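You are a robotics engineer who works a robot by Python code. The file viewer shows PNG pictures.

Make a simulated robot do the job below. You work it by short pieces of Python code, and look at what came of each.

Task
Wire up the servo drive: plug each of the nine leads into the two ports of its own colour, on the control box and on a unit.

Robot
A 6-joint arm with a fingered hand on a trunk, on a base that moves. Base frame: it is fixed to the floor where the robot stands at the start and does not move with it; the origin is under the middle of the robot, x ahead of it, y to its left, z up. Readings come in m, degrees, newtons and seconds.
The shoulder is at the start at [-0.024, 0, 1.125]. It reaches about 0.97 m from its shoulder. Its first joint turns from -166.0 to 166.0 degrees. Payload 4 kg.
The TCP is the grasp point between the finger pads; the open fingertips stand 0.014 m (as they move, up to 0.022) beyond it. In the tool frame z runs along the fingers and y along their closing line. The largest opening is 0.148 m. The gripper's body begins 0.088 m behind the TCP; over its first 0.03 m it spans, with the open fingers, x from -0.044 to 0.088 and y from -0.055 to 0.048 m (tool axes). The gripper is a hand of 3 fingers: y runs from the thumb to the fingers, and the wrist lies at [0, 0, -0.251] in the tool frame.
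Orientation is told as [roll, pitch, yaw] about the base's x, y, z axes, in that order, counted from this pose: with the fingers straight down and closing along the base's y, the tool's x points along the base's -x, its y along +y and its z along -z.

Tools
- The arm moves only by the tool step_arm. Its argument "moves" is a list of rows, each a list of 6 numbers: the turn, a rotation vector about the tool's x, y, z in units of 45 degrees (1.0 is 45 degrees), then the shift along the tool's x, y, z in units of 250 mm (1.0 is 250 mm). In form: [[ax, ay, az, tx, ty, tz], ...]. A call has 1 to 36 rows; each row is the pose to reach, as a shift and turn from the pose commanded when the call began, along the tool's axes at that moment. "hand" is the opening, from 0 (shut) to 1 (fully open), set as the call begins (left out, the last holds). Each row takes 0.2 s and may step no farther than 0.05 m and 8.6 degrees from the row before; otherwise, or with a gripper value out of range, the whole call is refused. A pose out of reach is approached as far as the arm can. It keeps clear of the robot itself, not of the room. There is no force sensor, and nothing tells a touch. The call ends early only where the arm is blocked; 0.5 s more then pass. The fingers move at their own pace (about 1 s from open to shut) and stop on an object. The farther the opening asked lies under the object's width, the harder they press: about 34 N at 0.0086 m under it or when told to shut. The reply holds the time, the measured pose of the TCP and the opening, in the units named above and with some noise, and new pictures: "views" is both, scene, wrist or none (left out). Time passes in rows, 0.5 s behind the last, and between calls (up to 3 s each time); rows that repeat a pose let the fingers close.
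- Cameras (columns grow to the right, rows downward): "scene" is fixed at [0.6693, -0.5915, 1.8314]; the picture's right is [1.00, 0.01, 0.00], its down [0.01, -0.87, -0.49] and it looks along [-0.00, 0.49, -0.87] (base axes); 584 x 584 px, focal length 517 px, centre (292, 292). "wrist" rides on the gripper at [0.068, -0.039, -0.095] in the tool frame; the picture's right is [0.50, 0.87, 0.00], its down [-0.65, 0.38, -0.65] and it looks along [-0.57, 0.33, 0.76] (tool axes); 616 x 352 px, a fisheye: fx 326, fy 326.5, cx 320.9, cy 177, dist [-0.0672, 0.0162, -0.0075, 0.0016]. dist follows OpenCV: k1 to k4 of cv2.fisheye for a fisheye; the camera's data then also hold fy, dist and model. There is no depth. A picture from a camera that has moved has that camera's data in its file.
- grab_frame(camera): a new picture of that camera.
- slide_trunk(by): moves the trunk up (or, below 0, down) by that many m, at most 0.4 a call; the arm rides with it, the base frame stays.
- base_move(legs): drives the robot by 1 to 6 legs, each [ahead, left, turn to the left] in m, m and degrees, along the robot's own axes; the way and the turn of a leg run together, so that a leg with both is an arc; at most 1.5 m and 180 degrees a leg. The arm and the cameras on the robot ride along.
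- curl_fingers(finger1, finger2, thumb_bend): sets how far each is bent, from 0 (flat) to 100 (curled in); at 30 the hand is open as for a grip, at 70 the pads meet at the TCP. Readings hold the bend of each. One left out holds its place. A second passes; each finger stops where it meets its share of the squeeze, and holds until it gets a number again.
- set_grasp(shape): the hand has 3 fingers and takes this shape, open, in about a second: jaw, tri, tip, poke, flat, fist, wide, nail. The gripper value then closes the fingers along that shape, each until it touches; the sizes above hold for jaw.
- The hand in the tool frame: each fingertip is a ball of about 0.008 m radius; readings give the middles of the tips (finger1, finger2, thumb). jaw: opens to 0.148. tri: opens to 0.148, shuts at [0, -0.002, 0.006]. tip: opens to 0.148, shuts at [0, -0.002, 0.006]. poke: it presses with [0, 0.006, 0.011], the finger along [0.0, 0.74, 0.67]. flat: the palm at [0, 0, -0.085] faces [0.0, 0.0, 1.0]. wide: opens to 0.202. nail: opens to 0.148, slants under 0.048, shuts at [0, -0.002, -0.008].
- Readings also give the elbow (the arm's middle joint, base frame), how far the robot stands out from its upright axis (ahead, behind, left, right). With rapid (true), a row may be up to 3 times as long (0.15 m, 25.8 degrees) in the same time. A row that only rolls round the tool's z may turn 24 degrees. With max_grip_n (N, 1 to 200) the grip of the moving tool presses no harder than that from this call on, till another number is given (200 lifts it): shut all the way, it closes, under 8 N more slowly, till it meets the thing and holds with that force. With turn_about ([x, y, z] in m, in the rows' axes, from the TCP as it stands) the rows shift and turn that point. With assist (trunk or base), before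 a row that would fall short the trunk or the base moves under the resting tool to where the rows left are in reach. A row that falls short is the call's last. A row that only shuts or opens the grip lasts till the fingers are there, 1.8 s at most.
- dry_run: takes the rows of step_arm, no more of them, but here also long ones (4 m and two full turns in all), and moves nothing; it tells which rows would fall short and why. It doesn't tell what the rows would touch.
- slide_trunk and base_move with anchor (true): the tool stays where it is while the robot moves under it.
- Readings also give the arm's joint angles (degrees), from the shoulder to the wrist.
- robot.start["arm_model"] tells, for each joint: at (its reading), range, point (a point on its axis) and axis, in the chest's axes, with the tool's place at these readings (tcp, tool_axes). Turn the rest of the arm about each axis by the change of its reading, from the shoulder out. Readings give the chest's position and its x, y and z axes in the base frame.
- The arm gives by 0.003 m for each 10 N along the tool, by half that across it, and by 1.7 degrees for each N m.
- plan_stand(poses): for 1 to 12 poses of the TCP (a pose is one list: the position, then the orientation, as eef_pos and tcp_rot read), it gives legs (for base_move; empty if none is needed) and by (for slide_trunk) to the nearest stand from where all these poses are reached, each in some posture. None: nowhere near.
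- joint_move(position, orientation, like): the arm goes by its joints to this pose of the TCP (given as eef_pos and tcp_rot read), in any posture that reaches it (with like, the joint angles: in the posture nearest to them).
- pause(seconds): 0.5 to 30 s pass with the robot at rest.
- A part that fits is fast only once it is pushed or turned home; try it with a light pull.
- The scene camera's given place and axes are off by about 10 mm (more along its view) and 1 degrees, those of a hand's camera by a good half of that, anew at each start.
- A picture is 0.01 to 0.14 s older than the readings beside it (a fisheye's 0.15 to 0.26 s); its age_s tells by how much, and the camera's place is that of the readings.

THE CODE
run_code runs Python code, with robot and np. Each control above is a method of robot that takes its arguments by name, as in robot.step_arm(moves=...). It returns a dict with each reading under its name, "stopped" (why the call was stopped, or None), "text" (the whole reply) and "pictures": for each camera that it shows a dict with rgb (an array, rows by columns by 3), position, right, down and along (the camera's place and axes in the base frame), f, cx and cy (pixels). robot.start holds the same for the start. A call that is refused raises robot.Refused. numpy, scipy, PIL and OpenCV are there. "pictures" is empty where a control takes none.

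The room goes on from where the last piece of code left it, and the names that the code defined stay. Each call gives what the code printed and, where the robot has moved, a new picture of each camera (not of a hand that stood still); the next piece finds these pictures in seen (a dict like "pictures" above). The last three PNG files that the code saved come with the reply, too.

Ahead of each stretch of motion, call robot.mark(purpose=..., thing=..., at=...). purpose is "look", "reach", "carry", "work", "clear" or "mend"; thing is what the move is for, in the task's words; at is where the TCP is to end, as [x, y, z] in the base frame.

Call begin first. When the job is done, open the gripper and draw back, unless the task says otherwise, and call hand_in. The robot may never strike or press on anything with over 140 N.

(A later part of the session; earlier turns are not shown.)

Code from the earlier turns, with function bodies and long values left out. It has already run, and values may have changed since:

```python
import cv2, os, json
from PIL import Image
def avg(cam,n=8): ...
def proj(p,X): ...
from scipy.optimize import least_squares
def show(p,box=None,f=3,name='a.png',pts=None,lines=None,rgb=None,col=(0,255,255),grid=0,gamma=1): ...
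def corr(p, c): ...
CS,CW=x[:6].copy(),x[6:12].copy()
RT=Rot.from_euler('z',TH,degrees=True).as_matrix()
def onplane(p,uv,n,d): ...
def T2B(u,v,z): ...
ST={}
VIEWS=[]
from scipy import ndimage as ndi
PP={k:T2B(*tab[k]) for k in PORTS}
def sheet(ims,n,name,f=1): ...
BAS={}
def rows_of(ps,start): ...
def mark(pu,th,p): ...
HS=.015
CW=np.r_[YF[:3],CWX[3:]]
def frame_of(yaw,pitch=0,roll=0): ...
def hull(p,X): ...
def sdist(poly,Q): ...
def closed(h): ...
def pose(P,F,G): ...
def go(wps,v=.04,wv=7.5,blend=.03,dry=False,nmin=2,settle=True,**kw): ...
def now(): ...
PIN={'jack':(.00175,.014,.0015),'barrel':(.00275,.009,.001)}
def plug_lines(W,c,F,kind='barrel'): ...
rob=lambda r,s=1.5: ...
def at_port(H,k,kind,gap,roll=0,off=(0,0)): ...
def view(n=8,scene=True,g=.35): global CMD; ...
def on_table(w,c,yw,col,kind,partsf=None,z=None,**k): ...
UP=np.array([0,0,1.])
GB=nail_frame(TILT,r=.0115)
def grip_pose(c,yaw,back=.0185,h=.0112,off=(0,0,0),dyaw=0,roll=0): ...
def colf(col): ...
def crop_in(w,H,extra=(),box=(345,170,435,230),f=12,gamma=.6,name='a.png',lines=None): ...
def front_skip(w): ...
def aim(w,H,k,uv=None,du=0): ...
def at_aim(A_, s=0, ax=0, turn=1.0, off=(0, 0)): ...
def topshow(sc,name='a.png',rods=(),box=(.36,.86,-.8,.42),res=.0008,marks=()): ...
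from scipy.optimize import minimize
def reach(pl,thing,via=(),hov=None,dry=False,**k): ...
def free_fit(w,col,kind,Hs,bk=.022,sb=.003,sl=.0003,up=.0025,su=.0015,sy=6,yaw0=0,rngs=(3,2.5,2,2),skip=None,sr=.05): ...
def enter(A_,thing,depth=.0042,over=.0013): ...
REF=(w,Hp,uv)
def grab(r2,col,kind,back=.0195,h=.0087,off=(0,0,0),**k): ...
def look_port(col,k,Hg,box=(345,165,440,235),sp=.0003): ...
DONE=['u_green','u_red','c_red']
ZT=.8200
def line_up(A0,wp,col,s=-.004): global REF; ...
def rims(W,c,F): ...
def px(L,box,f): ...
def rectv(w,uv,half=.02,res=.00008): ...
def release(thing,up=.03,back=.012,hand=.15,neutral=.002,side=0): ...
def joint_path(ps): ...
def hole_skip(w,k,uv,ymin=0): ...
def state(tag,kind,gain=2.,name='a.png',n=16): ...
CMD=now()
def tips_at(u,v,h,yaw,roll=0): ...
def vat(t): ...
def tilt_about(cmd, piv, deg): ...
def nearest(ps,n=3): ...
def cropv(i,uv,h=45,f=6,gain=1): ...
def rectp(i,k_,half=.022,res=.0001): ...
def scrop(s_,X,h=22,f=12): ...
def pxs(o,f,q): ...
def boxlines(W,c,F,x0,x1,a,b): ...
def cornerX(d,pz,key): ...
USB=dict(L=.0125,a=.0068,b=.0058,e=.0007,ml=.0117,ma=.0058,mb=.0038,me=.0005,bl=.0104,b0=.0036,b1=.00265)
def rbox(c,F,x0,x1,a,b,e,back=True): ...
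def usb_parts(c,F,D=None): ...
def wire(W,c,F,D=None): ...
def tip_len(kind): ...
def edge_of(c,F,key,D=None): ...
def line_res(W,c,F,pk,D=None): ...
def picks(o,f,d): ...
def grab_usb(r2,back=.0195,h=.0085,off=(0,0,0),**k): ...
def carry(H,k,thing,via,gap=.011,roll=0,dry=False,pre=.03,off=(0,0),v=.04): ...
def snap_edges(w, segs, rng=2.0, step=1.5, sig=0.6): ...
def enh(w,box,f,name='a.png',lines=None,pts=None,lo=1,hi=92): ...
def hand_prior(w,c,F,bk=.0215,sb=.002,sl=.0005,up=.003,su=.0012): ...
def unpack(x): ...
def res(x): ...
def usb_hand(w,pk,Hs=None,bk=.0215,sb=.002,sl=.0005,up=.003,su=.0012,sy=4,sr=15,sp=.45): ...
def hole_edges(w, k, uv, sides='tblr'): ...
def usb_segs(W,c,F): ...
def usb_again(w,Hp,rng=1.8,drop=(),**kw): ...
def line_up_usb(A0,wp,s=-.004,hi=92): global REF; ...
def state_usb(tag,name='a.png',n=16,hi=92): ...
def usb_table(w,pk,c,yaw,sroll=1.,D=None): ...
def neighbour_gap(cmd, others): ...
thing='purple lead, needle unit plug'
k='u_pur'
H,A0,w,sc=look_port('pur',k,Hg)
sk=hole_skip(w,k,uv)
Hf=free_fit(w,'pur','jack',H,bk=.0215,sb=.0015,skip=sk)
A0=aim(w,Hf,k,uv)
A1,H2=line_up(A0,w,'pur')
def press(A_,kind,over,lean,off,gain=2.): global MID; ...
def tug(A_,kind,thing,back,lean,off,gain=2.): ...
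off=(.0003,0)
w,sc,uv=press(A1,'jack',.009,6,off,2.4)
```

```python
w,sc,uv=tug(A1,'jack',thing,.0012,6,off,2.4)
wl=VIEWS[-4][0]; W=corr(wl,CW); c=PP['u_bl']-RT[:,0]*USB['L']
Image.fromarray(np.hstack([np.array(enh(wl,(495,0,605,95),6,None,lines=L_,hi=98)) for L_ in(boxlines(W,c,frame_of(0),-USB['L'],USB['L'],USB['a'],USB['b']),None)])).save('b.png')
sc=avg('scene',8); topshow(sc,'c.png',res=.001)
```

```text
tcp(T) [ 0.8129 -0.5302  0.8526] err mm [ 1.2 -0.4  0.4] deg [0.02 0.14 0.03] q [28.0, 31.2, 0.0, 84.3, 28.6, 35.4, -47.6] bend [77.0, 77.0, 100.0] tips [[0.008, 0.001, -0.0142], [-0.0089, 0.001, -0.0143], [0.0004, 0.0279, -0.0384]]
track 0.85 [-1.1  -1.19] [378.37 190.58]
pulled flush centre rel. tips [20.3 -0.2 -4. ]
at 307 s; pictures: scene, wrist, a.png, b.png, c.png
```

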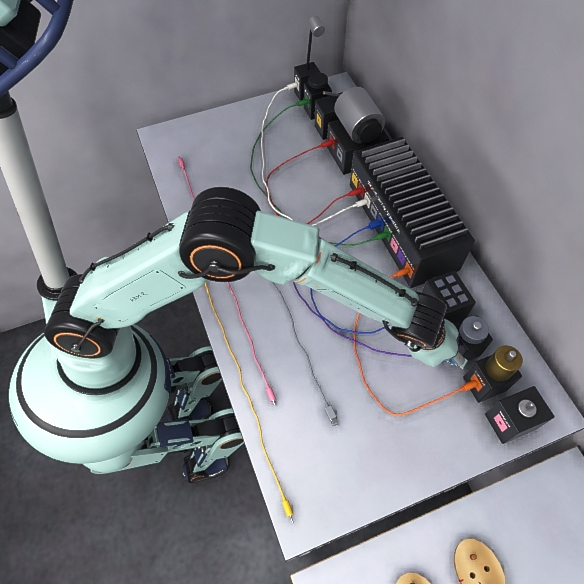

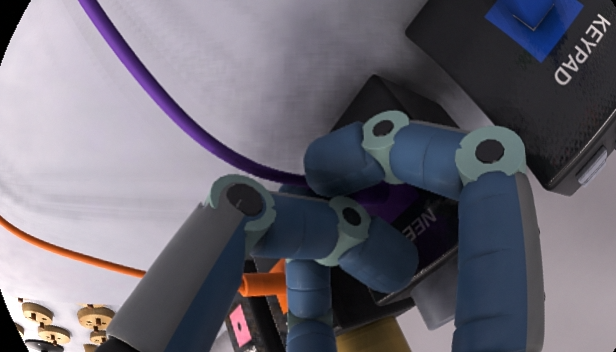

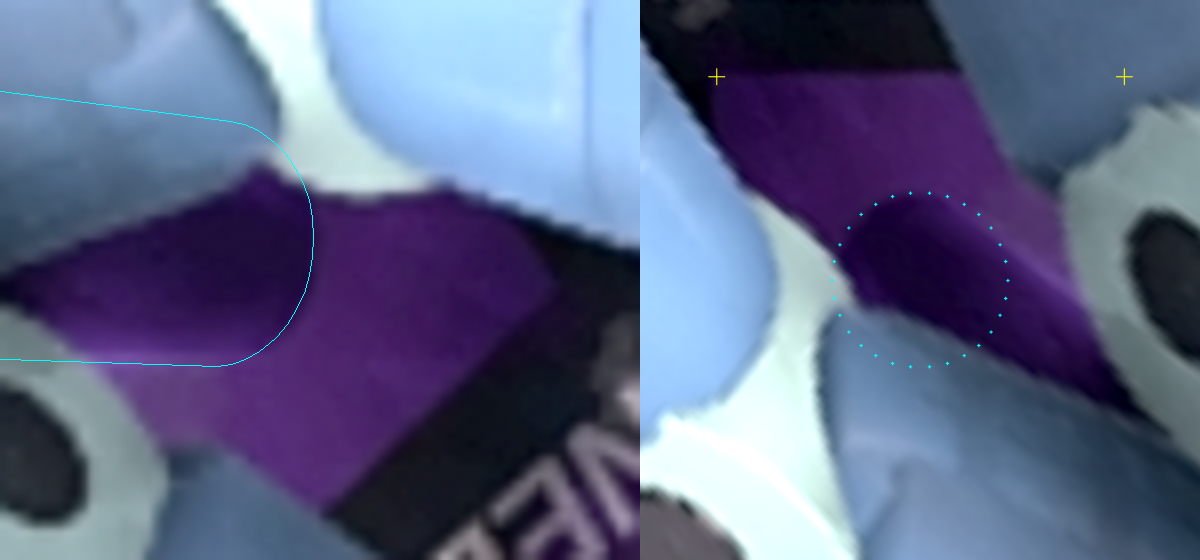

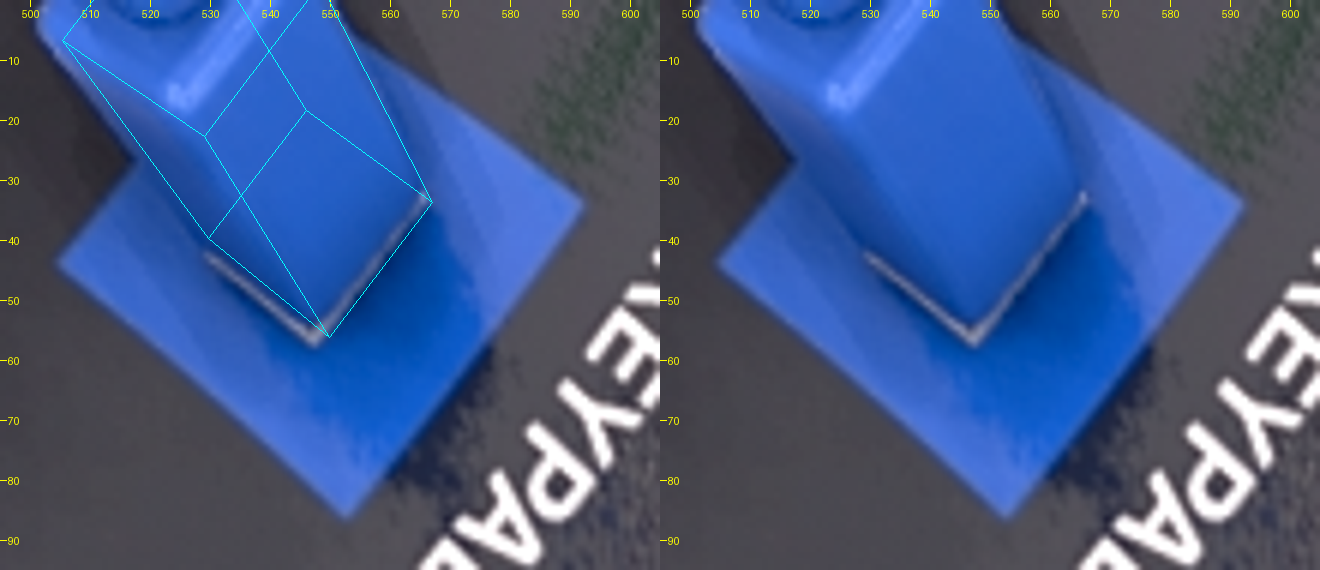

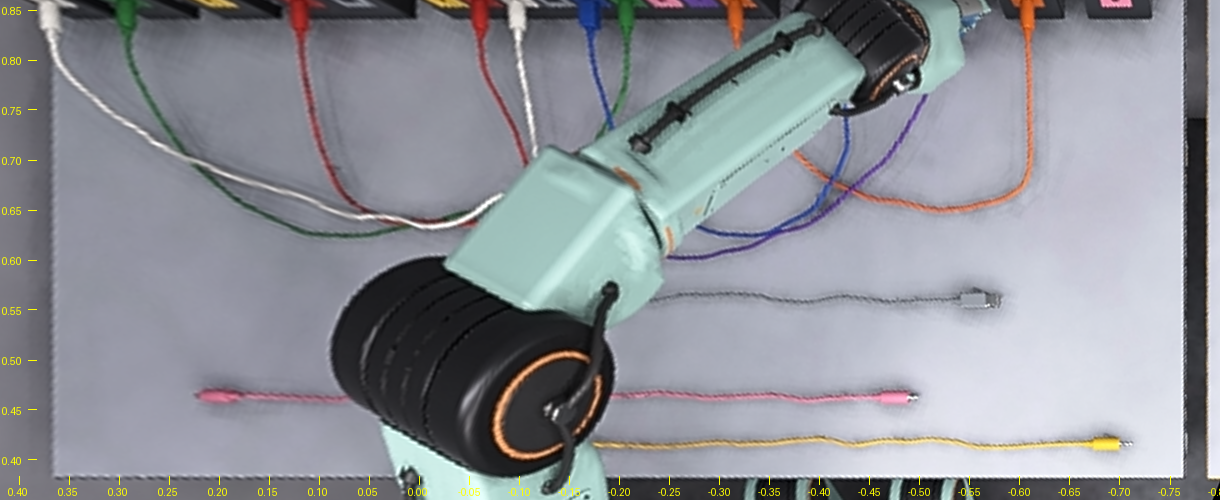

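```python
DONE.append('u_pur')
for j in(-5,-4,-3):
    wl=VIEWS[j][0]; W=corr(wl,CW); print(((W['position']-PP['u_bl'])@RT).round(3),proj(W,PP['u_bl']).round(1))
wl=VIEWS[-5][0]; W=corr(wl,CW)
enh(wl,(495,0,605,100),10,'a.png',hi=98); enh(VIEWS[-4][0],(495,0,605,100),10,'b.png',hi=98)
```

```text
[-0.128 -0.032  0.058] [[554.4  47.9]]
[-0.111 -0.03   0.068] [[548.3  36.6]]
[-0.103 -0.032  0.066] [[552.2  28.4]]
at 307 s; pictures: a.png, b.png
```

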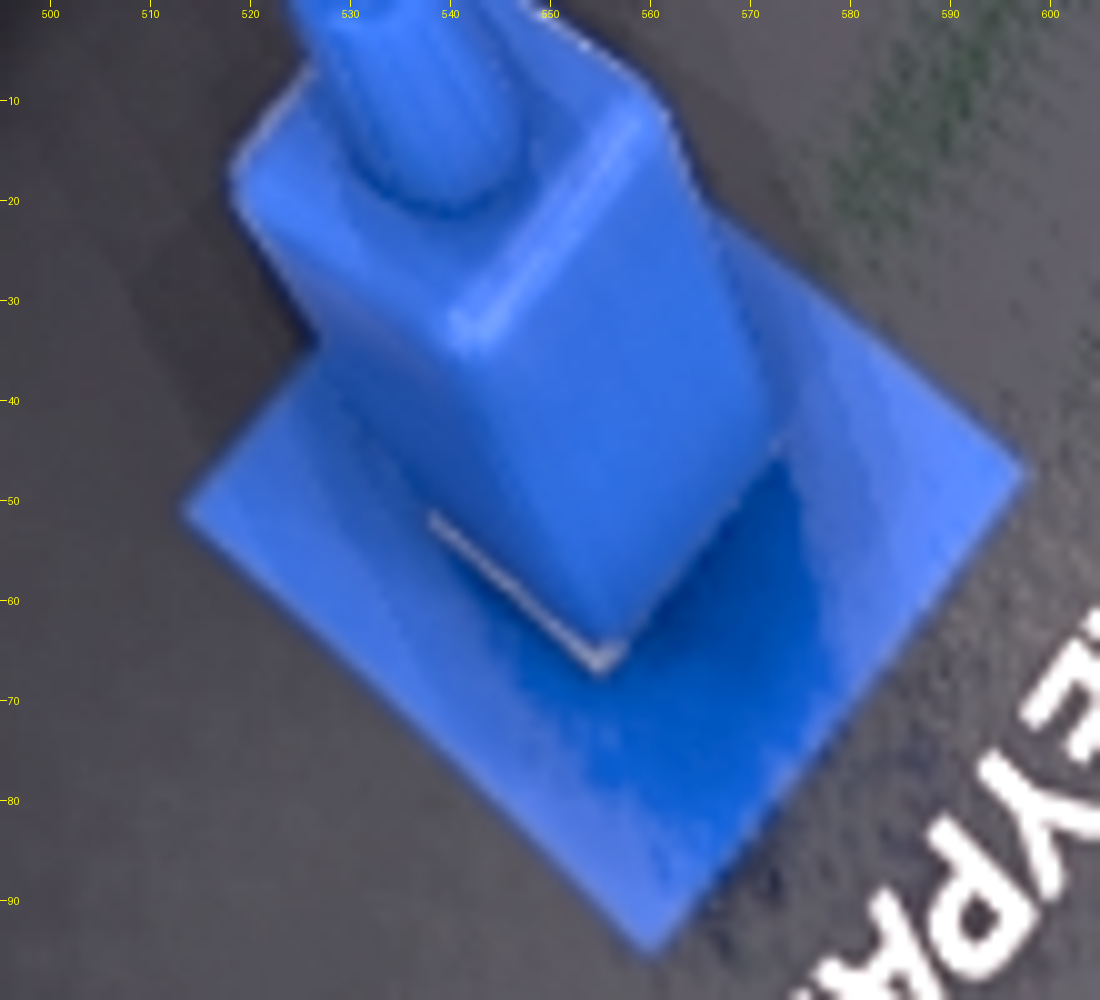

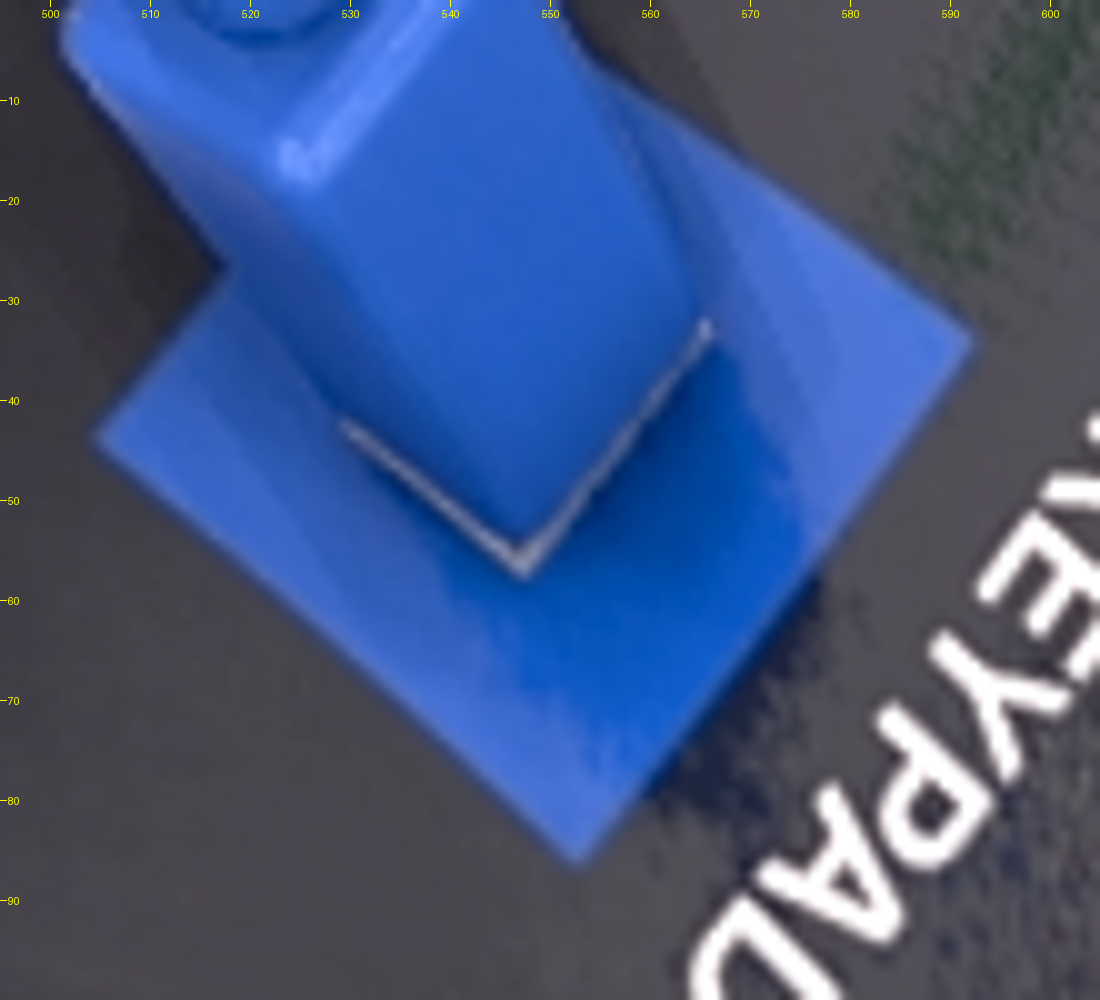

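```python
for i in range(len(VIEWS)-24,len(VIEWS)): print(i,round(VIEWS[i][0]['st']['clock']),end='; ')
def rect_at(i,k_,half=.018,res=.00007,d=(0,0),lo=2,hi=99.5):
    w_=VIEWS[i][0]; W=corr(w_,CW); g=np.arange(-half,half,res); a,b=np.meshgrid(g,g)
    q=proj(W,PP[k_]+d[0]*RT[:,1]+d[1]*UP-a.reshape(-1,1)*RT[:,1]-b.reshape(-1,1)*UP).reshape(*a.shape,2).astype(np.float32)-.5
    return cv2.remap(w_['f32'].astype(np.float32),q[...,0],q[...,1],cv2.INTER_CUBIC),g,(W['position']-PP[k_])@RT
N=len(VIEWS); idx=[i for i in range(N) if round(VIEWS[i][0]['st']['clock']) in(258,265,267)]+[N-5,N-4,N-3]; print(idx)
ims=[]
for i in idx:
    im,g,o_=rect_at(i,'u_bl'); m=np.percentile(im[130:380,130:380],99); ims.append(np.clip(im/m,0,1)**.7*255); print(i,o_.round(3),'slope %.2f'%(-o_[2]/o_[0]))
sheet(ims,3,'a.png',.9)
```

```text
117 253; 118 258; 119 259; 120 260; 121 262; 122 264; 123 265; 124 266; 125 267; 126 273; 127 275; 128 277; 129 281; 130 282; 131 284; 132 286; 133 288; 134 294; 135 297; 136 301; 137 302; 138 304; 139 306; 140 307; [118, 123, 125, 136, 137, 138]
118 [-0.13   0.046  0.074] slope 0.57
123 [-0.101  0.041  0.073] slope 0.72
125 [-0.109  0.042  0.073] slope 0.68
136 [-0.128 -0.032  0.058] slope 0.46
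137 [-0.111 -0.03   0.068] slope 0.62
138 [-0.103 -0.032  0.066] slope 0.64
at 307 s; pictures: a.png
```

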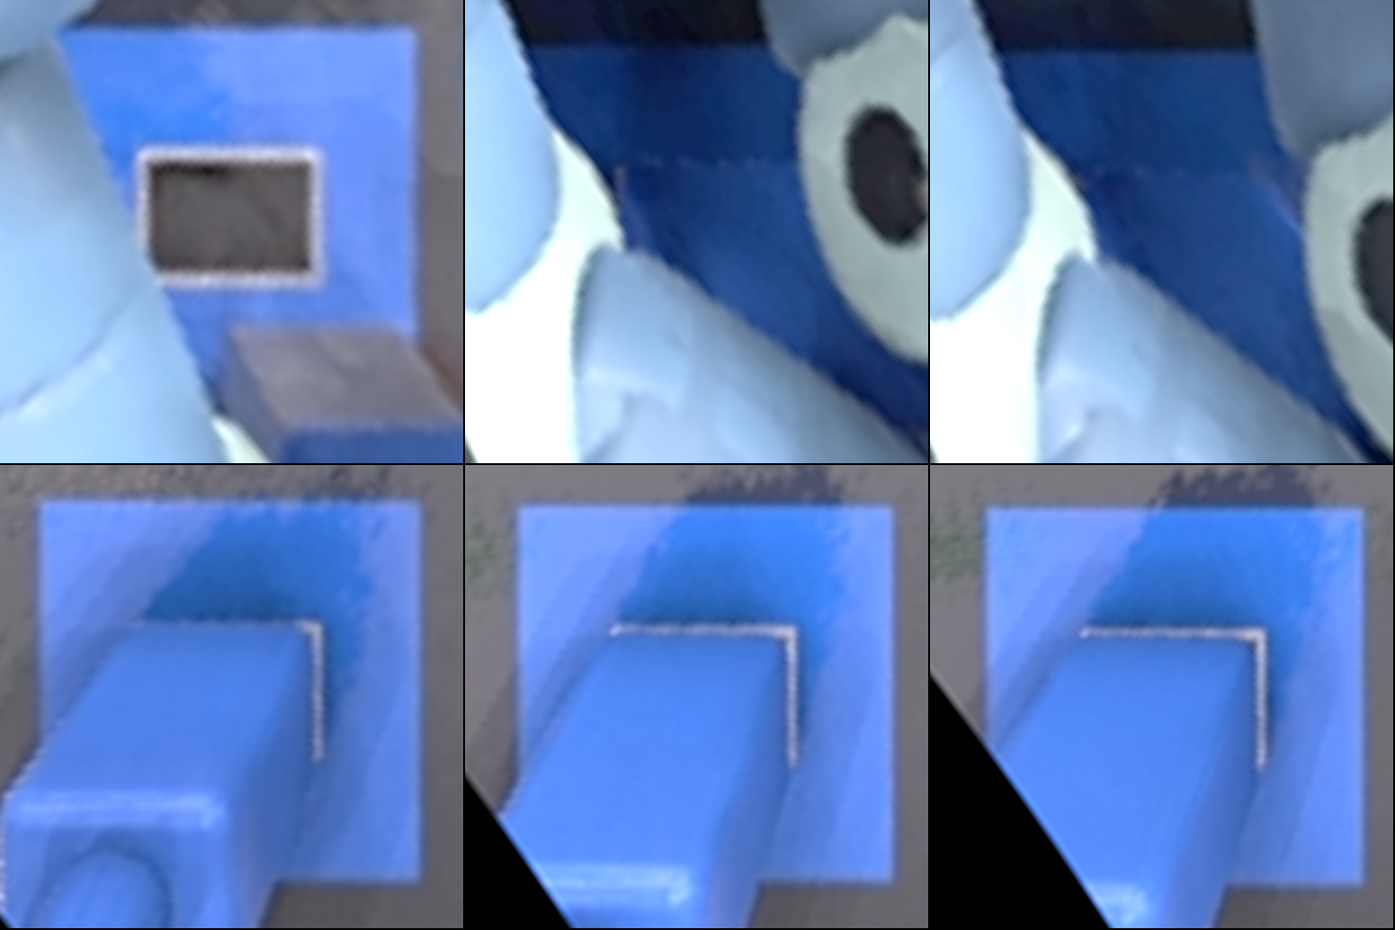

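```python
def plate_off(i,k_,sides='tblr',spans=None):
    im,g,o_=rect_at(i,k_,half=.019,res=.0001); L=np.log(cv2.GaussianBlur(im,(0,0),2)+10); out={}
    for s_ in sides:
        a,b=spans[s_]; m=(g>a)&(g<b); pr_=(L[:,m].mean(1) if s_ in'tb' else L[m].mean(0)); gr=np.linalg.norm(np.gradient(pr_,axis=0),axis=1); sel=(abs(g+(HS if s_ in'tl' else -HS))<.003); j=np.where(sel)[0][gr[sel].argmax()]; out[s_]=-g[j]
    return out
offs={}
for i in(136,137,138):
    o_=plate_off(i,'u_bl',spans={'t':(-.012,-.006),'b':(.007,.012),'l':(-.012,-.004),'r':(-.01,.01)}); offs[i]=((o_['l']+o_['r'])/2,(o_['t']+o_['b'])/2); print(i,np.round(np.array(offs[i])*1000,2),'size',round((o_['l']-o_['r'])*1000,2),round((o_['t']-o_['b'])*1000,2))
def sil(i,o,f,segs,rng=1.5): return np.array([q for Q in snap_edges(VIEWS[i][0],picks(o,f,dict(enumerate(segs))),rng=rng).values() for q in Q])
SIL={136:sil(136,(495,0),10,[[(250,135),(300,80)],[(245,225),(305,325)],[(545,18),(625,70)],[(675,135),(700,190)],[(335,385),(410,490)],[(720,250),(765,370)]]),
     137:sil(137,(495,0),10,[[(80,75),(215,250)],[(240,295),(320,400)],[(562,10),(582,50)],[(610,105),(685,255)]])}
FRONT={136:picks((495,0),10,{0:[(640,608),(700,528),(750,465),(460,522),(520,575),(575,625)]})[0],137:picks((495,0),10,{0:[(560,505),(620,420),(680,345),(370,432),(430,480),(490,528)]})[0]}
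S127=sil(127,(250,90),7,[[(505,370),(630,383)],[(470,385),(440,440)],[(420,580),(440,625)],[(480,645),(720,655)],[(768,622),(750,645)]],2)
def rb(c,F,L,a,b,e):
    n=np.array([(x,y,z) for x in(0,.45,1) for y in(0,.45,1) for z in(0,.45,1) if max(x,y,z)==1],float); n/=np.linalg.norm(n,axis=1)[:,None]
    return c+np.concatenate([(np.array([L-e,a-e,b-e])+e*n)*[sx,sy,sz] for sx in(-1,1) for sy in(-1,1) for sz in(-1,1)])@F.T
WW={i:corr(VIEWS[i][0],CW) for i in(127,136,137)}
def seat(x,i):
    L,a,b,e=x[:4]; gap,y,z,yw,pt,rl=x[7:13]; F=frame_of(yw*1000,pt*1000,rl*1000); return PP['u_bl']+(offs[i][0]+y)*RT[:,1]+(offs[i][1]+z)*UP-gap*RT[:,0]-L*F[:,0],F
def res(x):
    L,a,b,e=x[:4]; out=[sdist(hull(WW[127],rb(T2B(.6402+x[4],-.1998+x[5],ZT+b+x[13]),frame_of(93.5+x[6]*1000),L,a,b,e)),S127)/.4]
    for i in(136,137): out.append(sdist(hull(WW[i],rb(*seat(x,i),L,a,b,e)),np.r_[SIL[i],FRONT[i]])/.4)
    return np.r_[rob(np.concatenate(out),1.5),x[13]/.0005,(e-.0013)/.0004,x[8]/.0004,x[9]/.0004,x[12]/.002]
o=least_squares(res,np.r_[.0123,.0068,.006,.0013,np.zeros(10)],x_scale=.001); x=o.x; sd=np.sqrt(np.diag(np.linalg.inv(o.jac.T@o.jac)))
print('L a b e',(x[:4]*1000).round(2),'gap y z yaw pitch roll',(x[7:13]*1000).round(2),'sd',(sd[7:13]*1000).round(2),'cost',2*o.cost,len(o.fun))
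Image.fromarray(np.hstack([np.array(enh(VIEWS[i][0],(495,0,605,100),6,None,hi=98,lines=[closed(hull(WW[i],rb(*seat(x,i),*x[:4])))],pts=np.r_[SIL[i],FRONT[i]])) for i in(136,137)])).save('a.png')
```

```text
136 [0.15 0.4 ] size 29.7 29.8
137 [-0.7  0.2] size 29.2 29.4
138 [-1.   -0.05] size 29.4 29.5
L a b e [12.73  7.19  6.15  1.17] gap y z yaw pitch roll [ 2.89  0.03  0.46 -1.05  2.31 -0.95] sd [0.51 0.14 0.24 0.38 0.82 0.69] cost 84.06507554297009 106
at 307 s; pictures: a.png
```

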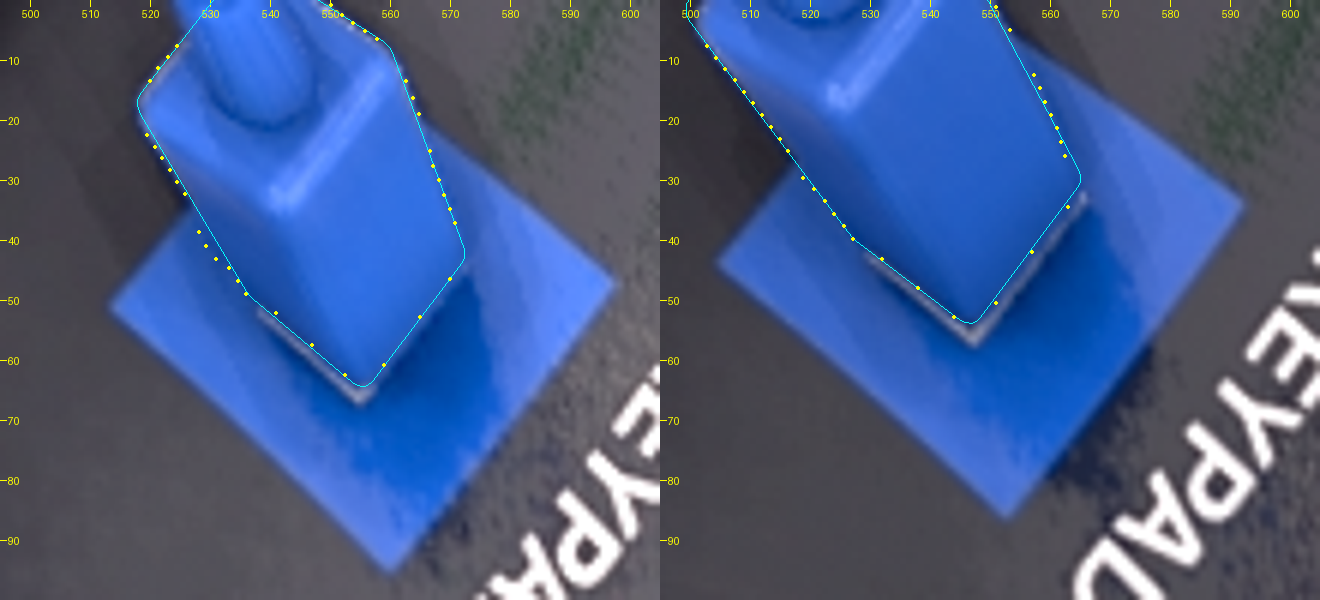

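```python
S=corr(sc,CS)
def strip(s_,k_,res=.0005):
    # the plug seen in the plane through its axis: rows run from the plate outward
    a,b=np.meshgrid(np.arange(-.014,.0141,res),np.arange(-.012,.05,res)); X=PP[k_]-a.reshape(-1,1)*RT[:,1]-b.reshape(-1,1)*RT[:,0]
    q=proj(S,X).reshape(*a.shape,2).astype(np.float32)-.5; return cv2.remap(s_['f32'].astype(np.float32),q[...,0],q[...,1],cv2.INTER_CUBIC)
ids=[i for i in range(126,len(VIEWS)) if VIEWS[i][1] is not None]; print(ids)
sheet([strip(VIEWS[i][1],k_) for k_ in('u_bl','c_bl','c_or') for i in ids],len(ids),'a.png',2)
enh(VIEWS[126][0],(0,280,80,352),12,'b.png',hi=99)
def shift_of(A,B,rows=(50,110)):
    f=lambda d:(lambda Bs:-np.corrcoef(np.gradient(A[rows[0]:rows[1],8:-8],axis=0).ravel(),np.gradient(Bs[rows[0]:rows[1],8:-8],axis=0).ravel())[0,1])(ndi.shift(B,(-d[0],-d[1],0),order=1,mode='nearest'))
    o=minimize(f,[0,0],method='Nelder-Mead',options=dict(initial_simplex=[[0,0],[1.5,0],[0,1.5]],xatol=.03)); return (o.x*.5).round(2).tolist(),round(-o.fun,2)
A=strip(VIEWS[126][1],'u_bl')
for i in ids: print(i,shift_of(A,strip(VIEWS[i][1],'u_bl')))
```

```text
[126, 129, 131, 132, 133, 134, 136, 138, 139, 140]
126 ([0.0, 0.0], np.float64(1.0))
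129 ([-0.07, 0.0], np.float64(0.93))
131 ([-0.06, 0.01], np.float64(0.97))
132 ([-0.06, 0.03], np.float64(0.98))
133 ([-0.09, 0.02], np.float64(0.97))
134 ([-0.08, 0.02], np.float64(0.97))
136 ([-1.89, 1.74], np.float64(0.21))
138 ([1.22, 1.5], np.float64(0.03))
139 ([2.0, 4.06], np.float64(0.14))
140 ([-2.11, 4.26], np.float64(0.14))
at 307 s; pictures: a.png, b.png
```

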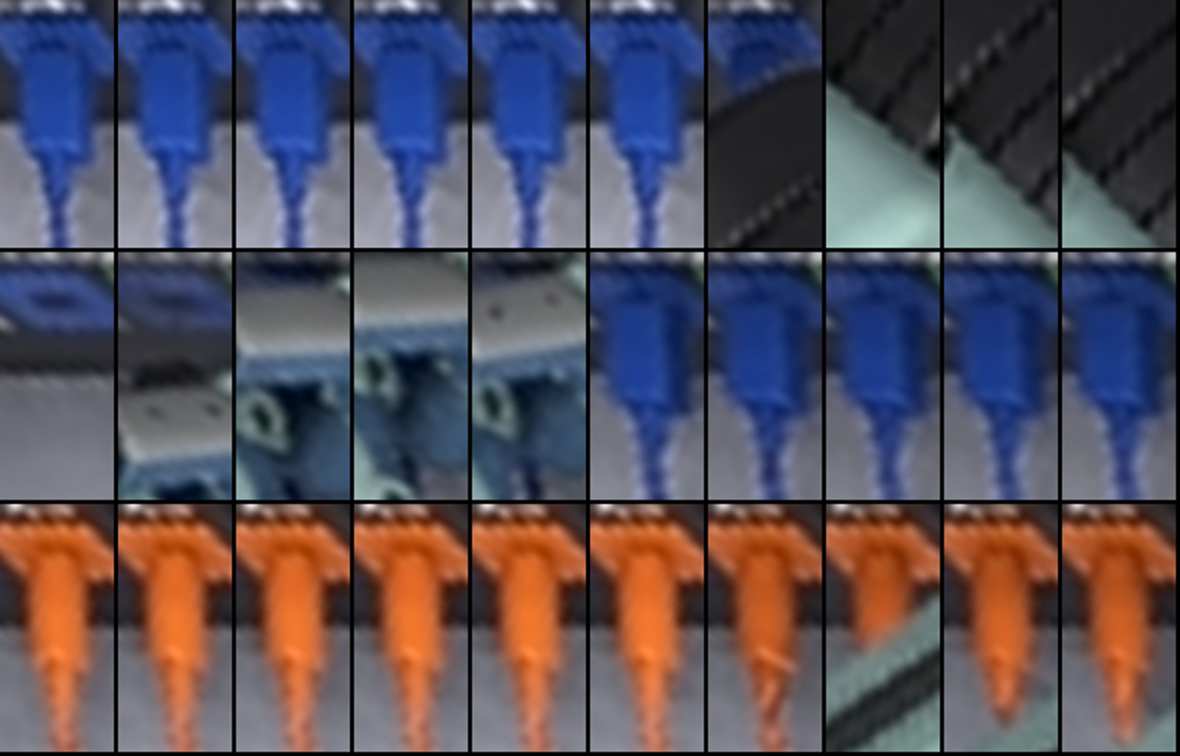

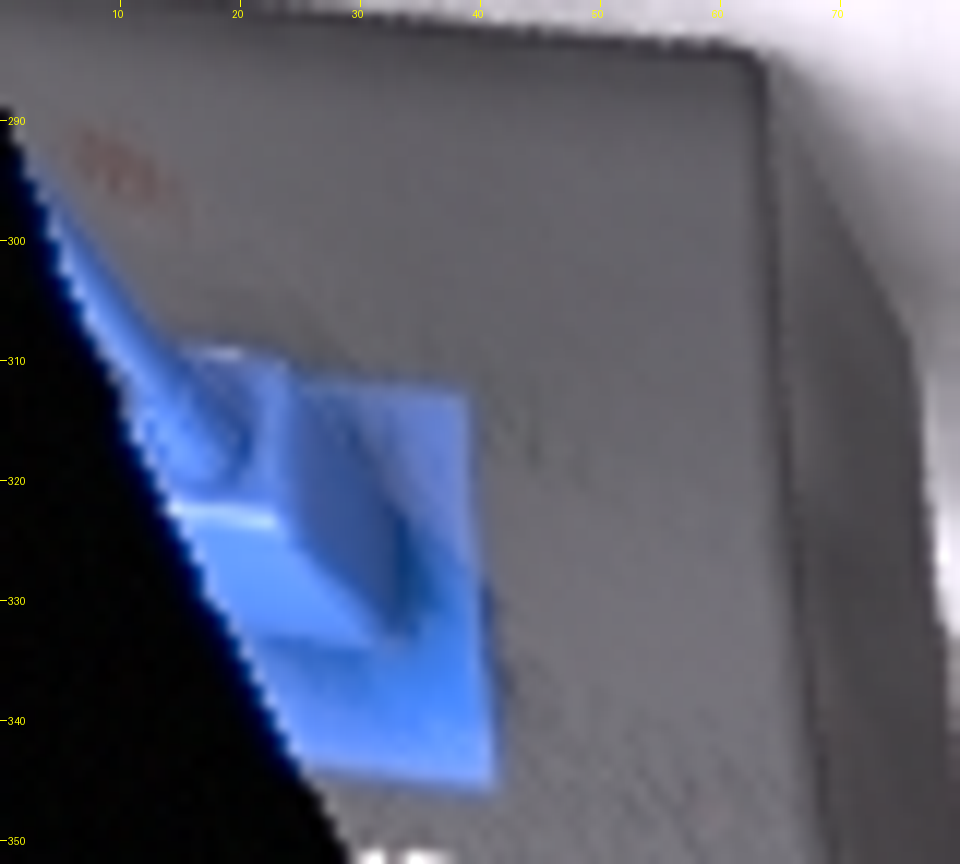

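```python
release(thing)
thing='purple lead, control box plug'; pr=dict(c=T2B(.597,-.092,ZT+.006),yaw=92)
reach(pr,thing,via=[pose(T2B(.735,-.48,.935),frame_of(18),GB),pose(T2B(.63,-.24,.935),frame_of(72),GB)],back=.0195,h=.0089,hov=(-.008,.014,.04))
vi,w,sc=view(14); W=corr(w,CW); show(w,None,2,'a.png',lines=plug_lines(W,pr['c'],frame_of(92),'jack')); sc=avg('scene',8); topshow(sc,'b.png',res=.001)
print(shift_of(A,strip(sc,'u_bl')))
```

```text
clear: box 0.029 table 0.042 wall 0.512 rows 17
tcp(T) [ 0.583  -0.1221  0.8613] err mm [-1.1  0.1  1.6] deg [ 0.14 -0.06  0.09] q [-7.0, 7.3, 0.0, 123.3, 35.5, 41.6, -112.8] bend [69.0, 70.0, 100.0] tips [[0.0167, 0.0099, -0.008], [-0.0166, 0.0095, -0.0071], [-0.0001, 0.0268, -0.0378]]
([-0.1, 0.0], np.float64(0.96))
at 314 s; pictures: scene, wrist, a.png, b.png
```

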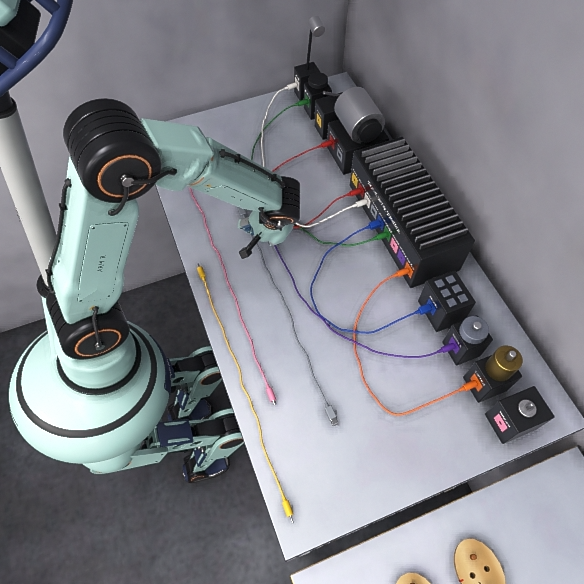

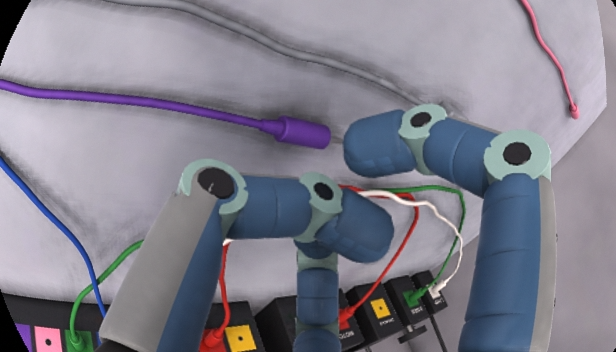

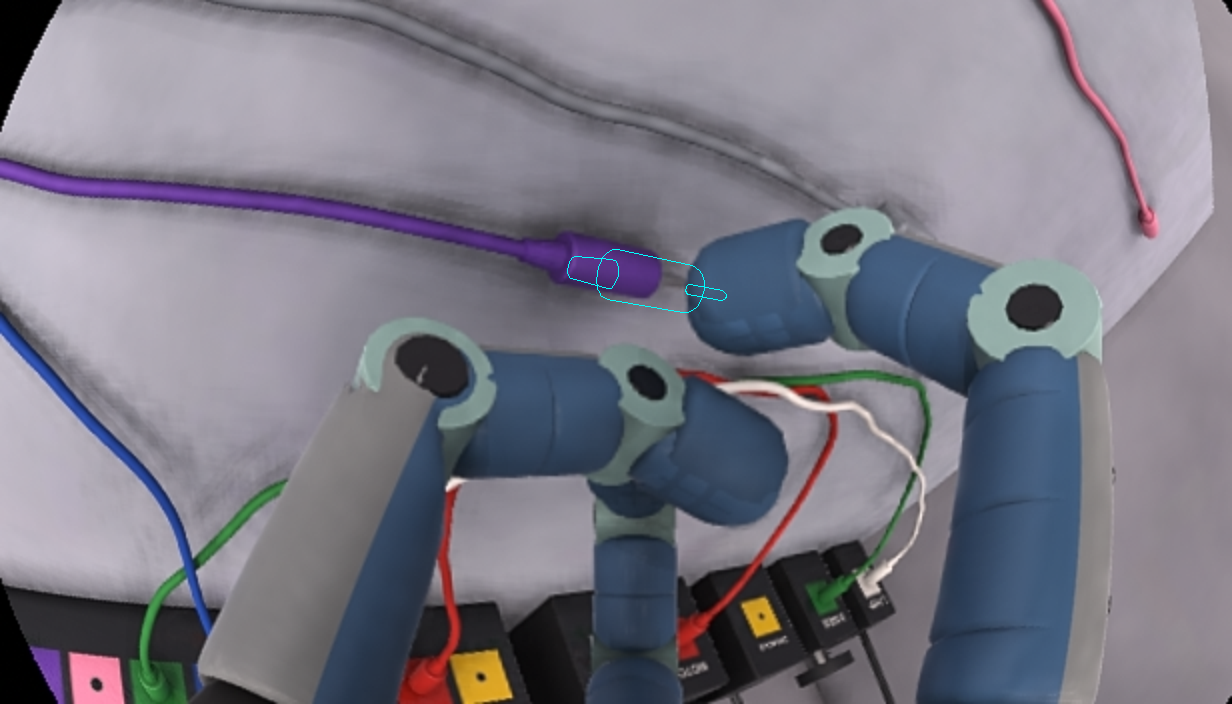

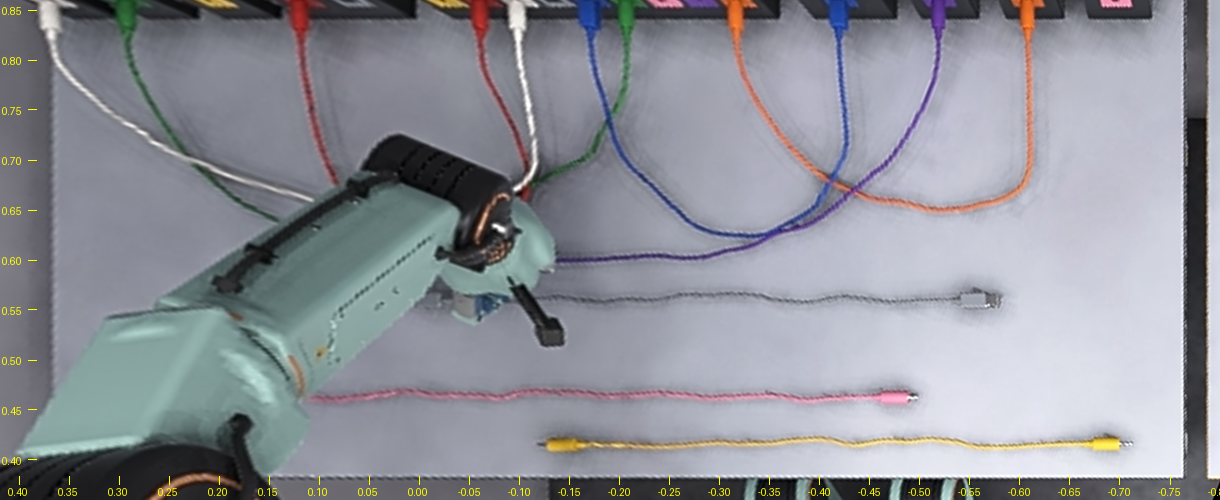

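```python
c=onplane(W,np.array([(303,132.5)]),UP,BAS['ZA'])[0]
r2=on_table(w,c,90,colf('pur'),'jack',skip=front_skip(w))
crop_in(w,r2,box=(240,90,370,170),f=8,lines=plug_lines(r2['W'],r2['c'],r2['F'],'jack')+rims(r2['W'],r2['c'],r2['F']))
print(robot.dry_run(moves=rows_of([grip_pose(r2['c'],r2['yaw'],back=.019,h=.0087)],CMD))['text'][:200])
```

```text
pur on table [ 0.5953 -0.1078  0.8262] 91.0 rms 0.37 n 123
every row is in reach
fingertips at the last pose, as now bent (base frame): [[0.582, 0.103, 0.831], [0.612, 0.116, 0.831], [0.596, 0.113, 0.866]]
at 314 s; pictures: scene, wrist, a.png
```

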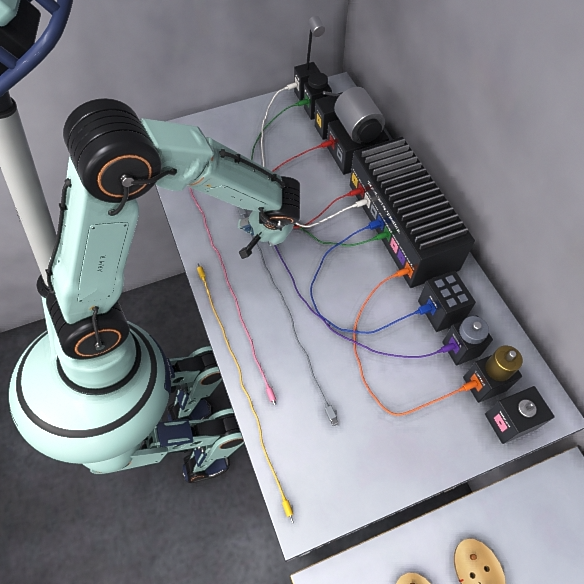

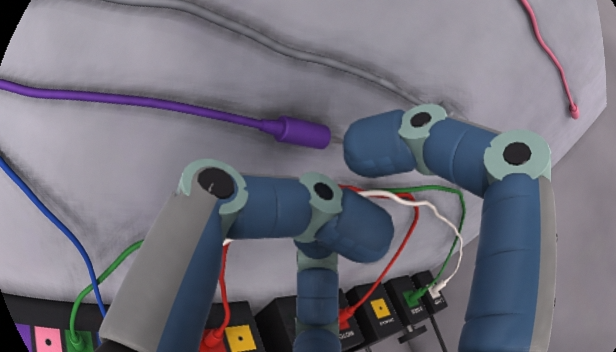

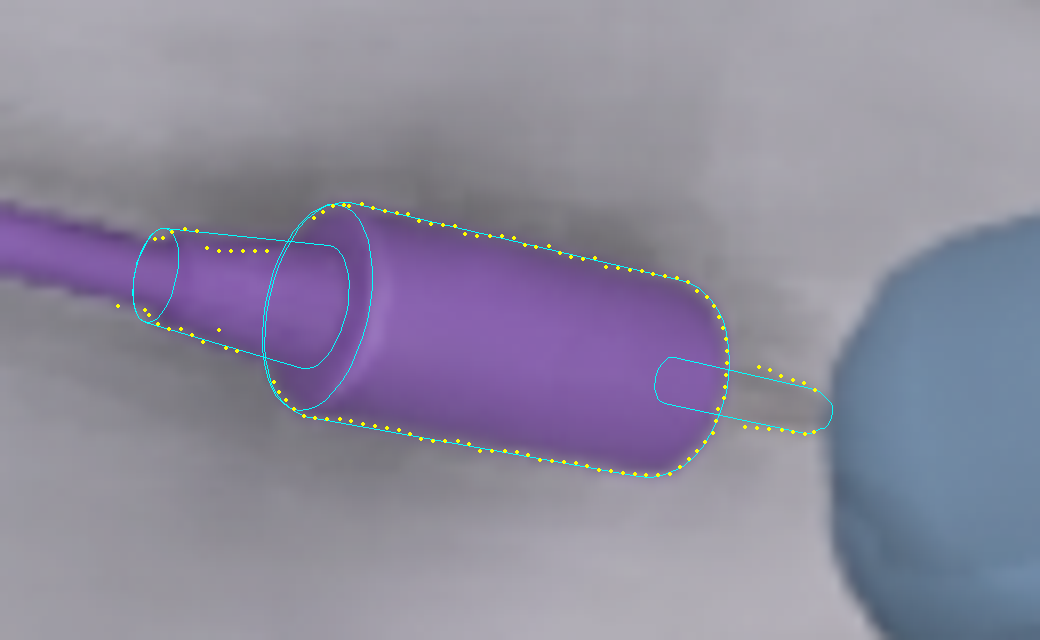

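```python
mark('reach',thing,grip_pose(r2['c'],r2['yaw'],back=.019,h=.0085)[0])
Hg,wg=grab(r2,'pur','jack',back=.019,h=.0085)
for gap in(.011,0,-.013,-.018): print(gap,neighbour_gap(at_port(Hg,'c_pur','jack',gap,roll=-5),['c_or','c_green']))
```

```text
[[0.5789, -0.1239, 0.0117], [0.6122, -0.1231, 0.0108]]
before [[-15.7, 16.7, 5.5], [-15.6, -16.6, 4.6]]
tcp(T) [ 0.5957 -0.1292  0.8203] err mm [-0.  -0.2  1. ] deg [ 0.19 -0.08  0.25] q [-5.6, 13.4, 0.0, 122.8, 39.9, 37.5, -118.9] bend [77.0, 77.0, 100.0] tips [[0.0093, 0.0007, -0.0136], [-0.0087, -0.0002, -0.0148], [0.0004, 0.0283, -0.0392]]
free tip [-0.1 44.4  5.3] px [405.  198.1] c rel. tips [21.7  0.  -4. ] yaw -0.5 tilt 19.0 roll 0.0 rms 0.25 n 51 world [ 0.5951 -0.1128  0.8313] [90.8  5.1 -0.1]
0.011 {'c_or': (np.float64(7.3), [-0.017, 0.01, -0.008]), 'c_green': (np.float64(25.4), [0.034, 0.02, -0.02])}
0 {'c_or': (np.float64(4.7), [-0.034, 0.02, -0.02]), 'c_green': (np.float64(22.2), [0.034, 0.02, -0.02])}
-0.013 {'c_or': (np.float64(3.2), [-0.017, 0.01, -0.008]), 'c_green': (np.float64(21.6), [0.034, 0.02, -0.02])}
-0.018 {'c_or': (np.float64(3.2), [-0.017, 0.01, -0.008]), 'c_green': (np.float64(21.6), [0.034, 0.02, -0.02])}
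at 317 s; pictures: scene, wrist, a.png
```

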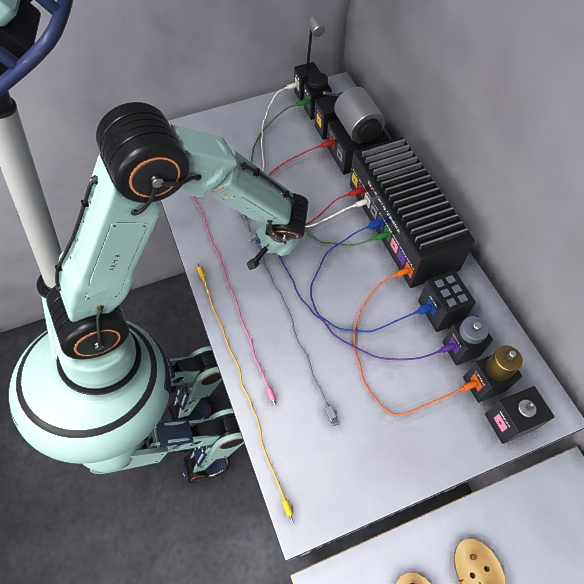

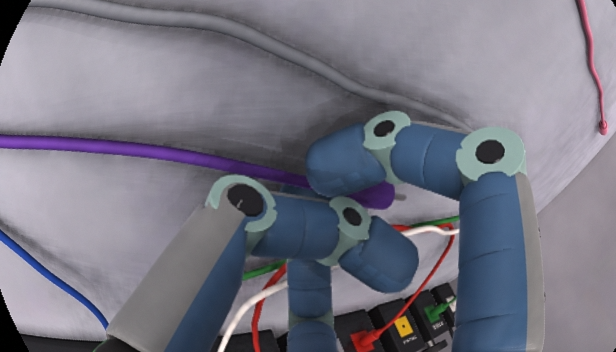

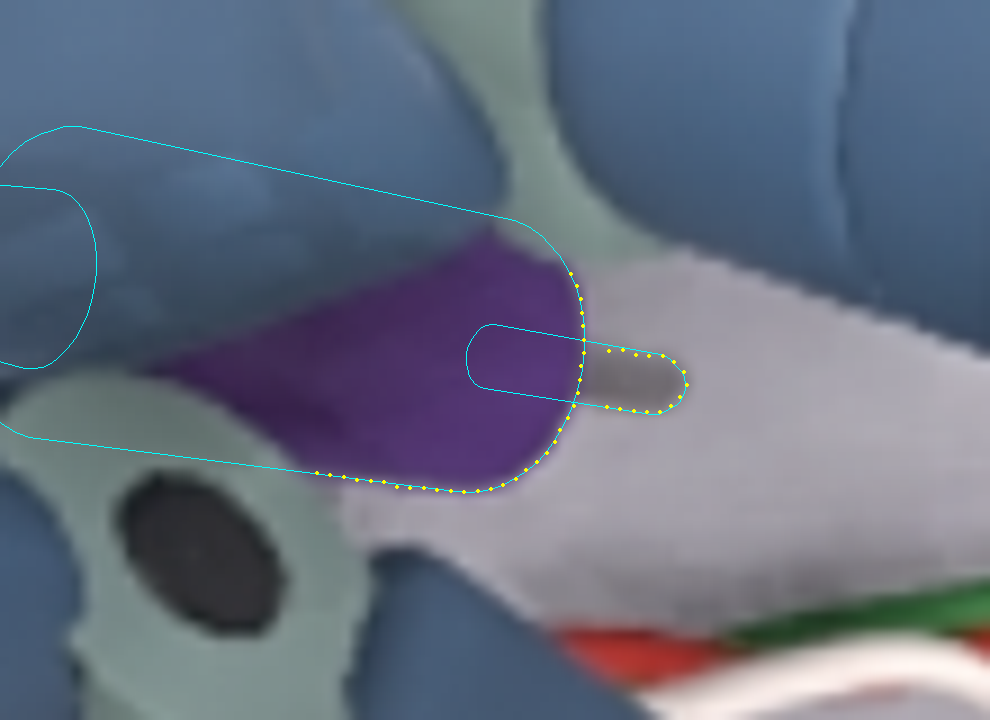

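```python
k='c_pur'
carry(Hg,k,thing,[(.60,-.12,.045,88),(.655,-.19,.11,50,.3),(.73,-.28,.09,12,.8)],gap=.012,pre=.032,roll=-6)
H,A0,w,sc=look_port('pur',k,Hg)
enh(w,(350,175,440,225),12,'b.png')
```

```text
clear: box 0.033 table 0.013 wall 0.522 rows 17
tcp(T) [ 0.786  -0.3008  0.8556] err mm [0.5 0.2 1.6] deg [-0.03  0.08  0.08] q [0.8, 20.6, 0.0, 99.8, -10.5, 29.4, 6.2] bend [77.0, 77.0, 100.0] tips [[0.0093, 0.0007, -0.0136], [-0.0082, 0.0014, -0.0147], [0.0004, 0.0283, -0.0392]]
['c_pur 0.97 [-0.3 -0.8]']
cost 195.4 n 694 CW [ 0.0012  0.0015  0.0031 -0.0001  0.0032 -0.0029] sd [0.0002 0.0006 0.0006 0.0006 0.0008 0.0006]
  TH 22.11 U0 0.8412 ZP 0.8634 ZA 0.8254 [0.0009 0.0006 0.0007 0.0008] stand [-0.0019 -0.0026  0.003   0.0044 -0.0037  0.0101 -0.0009  0.     -0.0009] intr [-0.  0.  0.] HS 0.01460 pitch 0.03499
port tip [ 0.1 44.7  3.9] px [406.6 200.3] c rel. tips [20.7 -0.3 -4.3] yaw -0.1 tilt 17.2 roll 0.0 rms 0.33 n 47 world [ 0.803  -0.2996  0.8645] [ 0.6  1.8 -6. ]
port tip [ 0.1 44.7  3.9] px [406.5 200.3] c rel. tips [20.7 -0.3 -4.3] yaw -0.2 tilt 17.2 roll 0.0 rms 0.32 n 48 world [ 0.803  -0.2996  0.8645] [ 0.6  1.8 -6. ]
free tip [ 0.3 44.5  3.6] px [406.5 200.3] c rel. tips [20.4 -0.1 -4.1] yaw -0.3 tilt 17.3 roll 0.0 rms 0.34 n 47 world [ 0.8026 -0.2993  0.8647] [ 0.4  1.7 -6. ]
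hole px [419.4 198.9] score 1.00 map off [ 0.  -0.2 -0.7] tip-hole [-11.87   0.66   2.64] ray [ 0.79 -0.47 -0.4 ]
score 0.970329
at 320 s; pictures: scene, wrist, a.png, b.png
```

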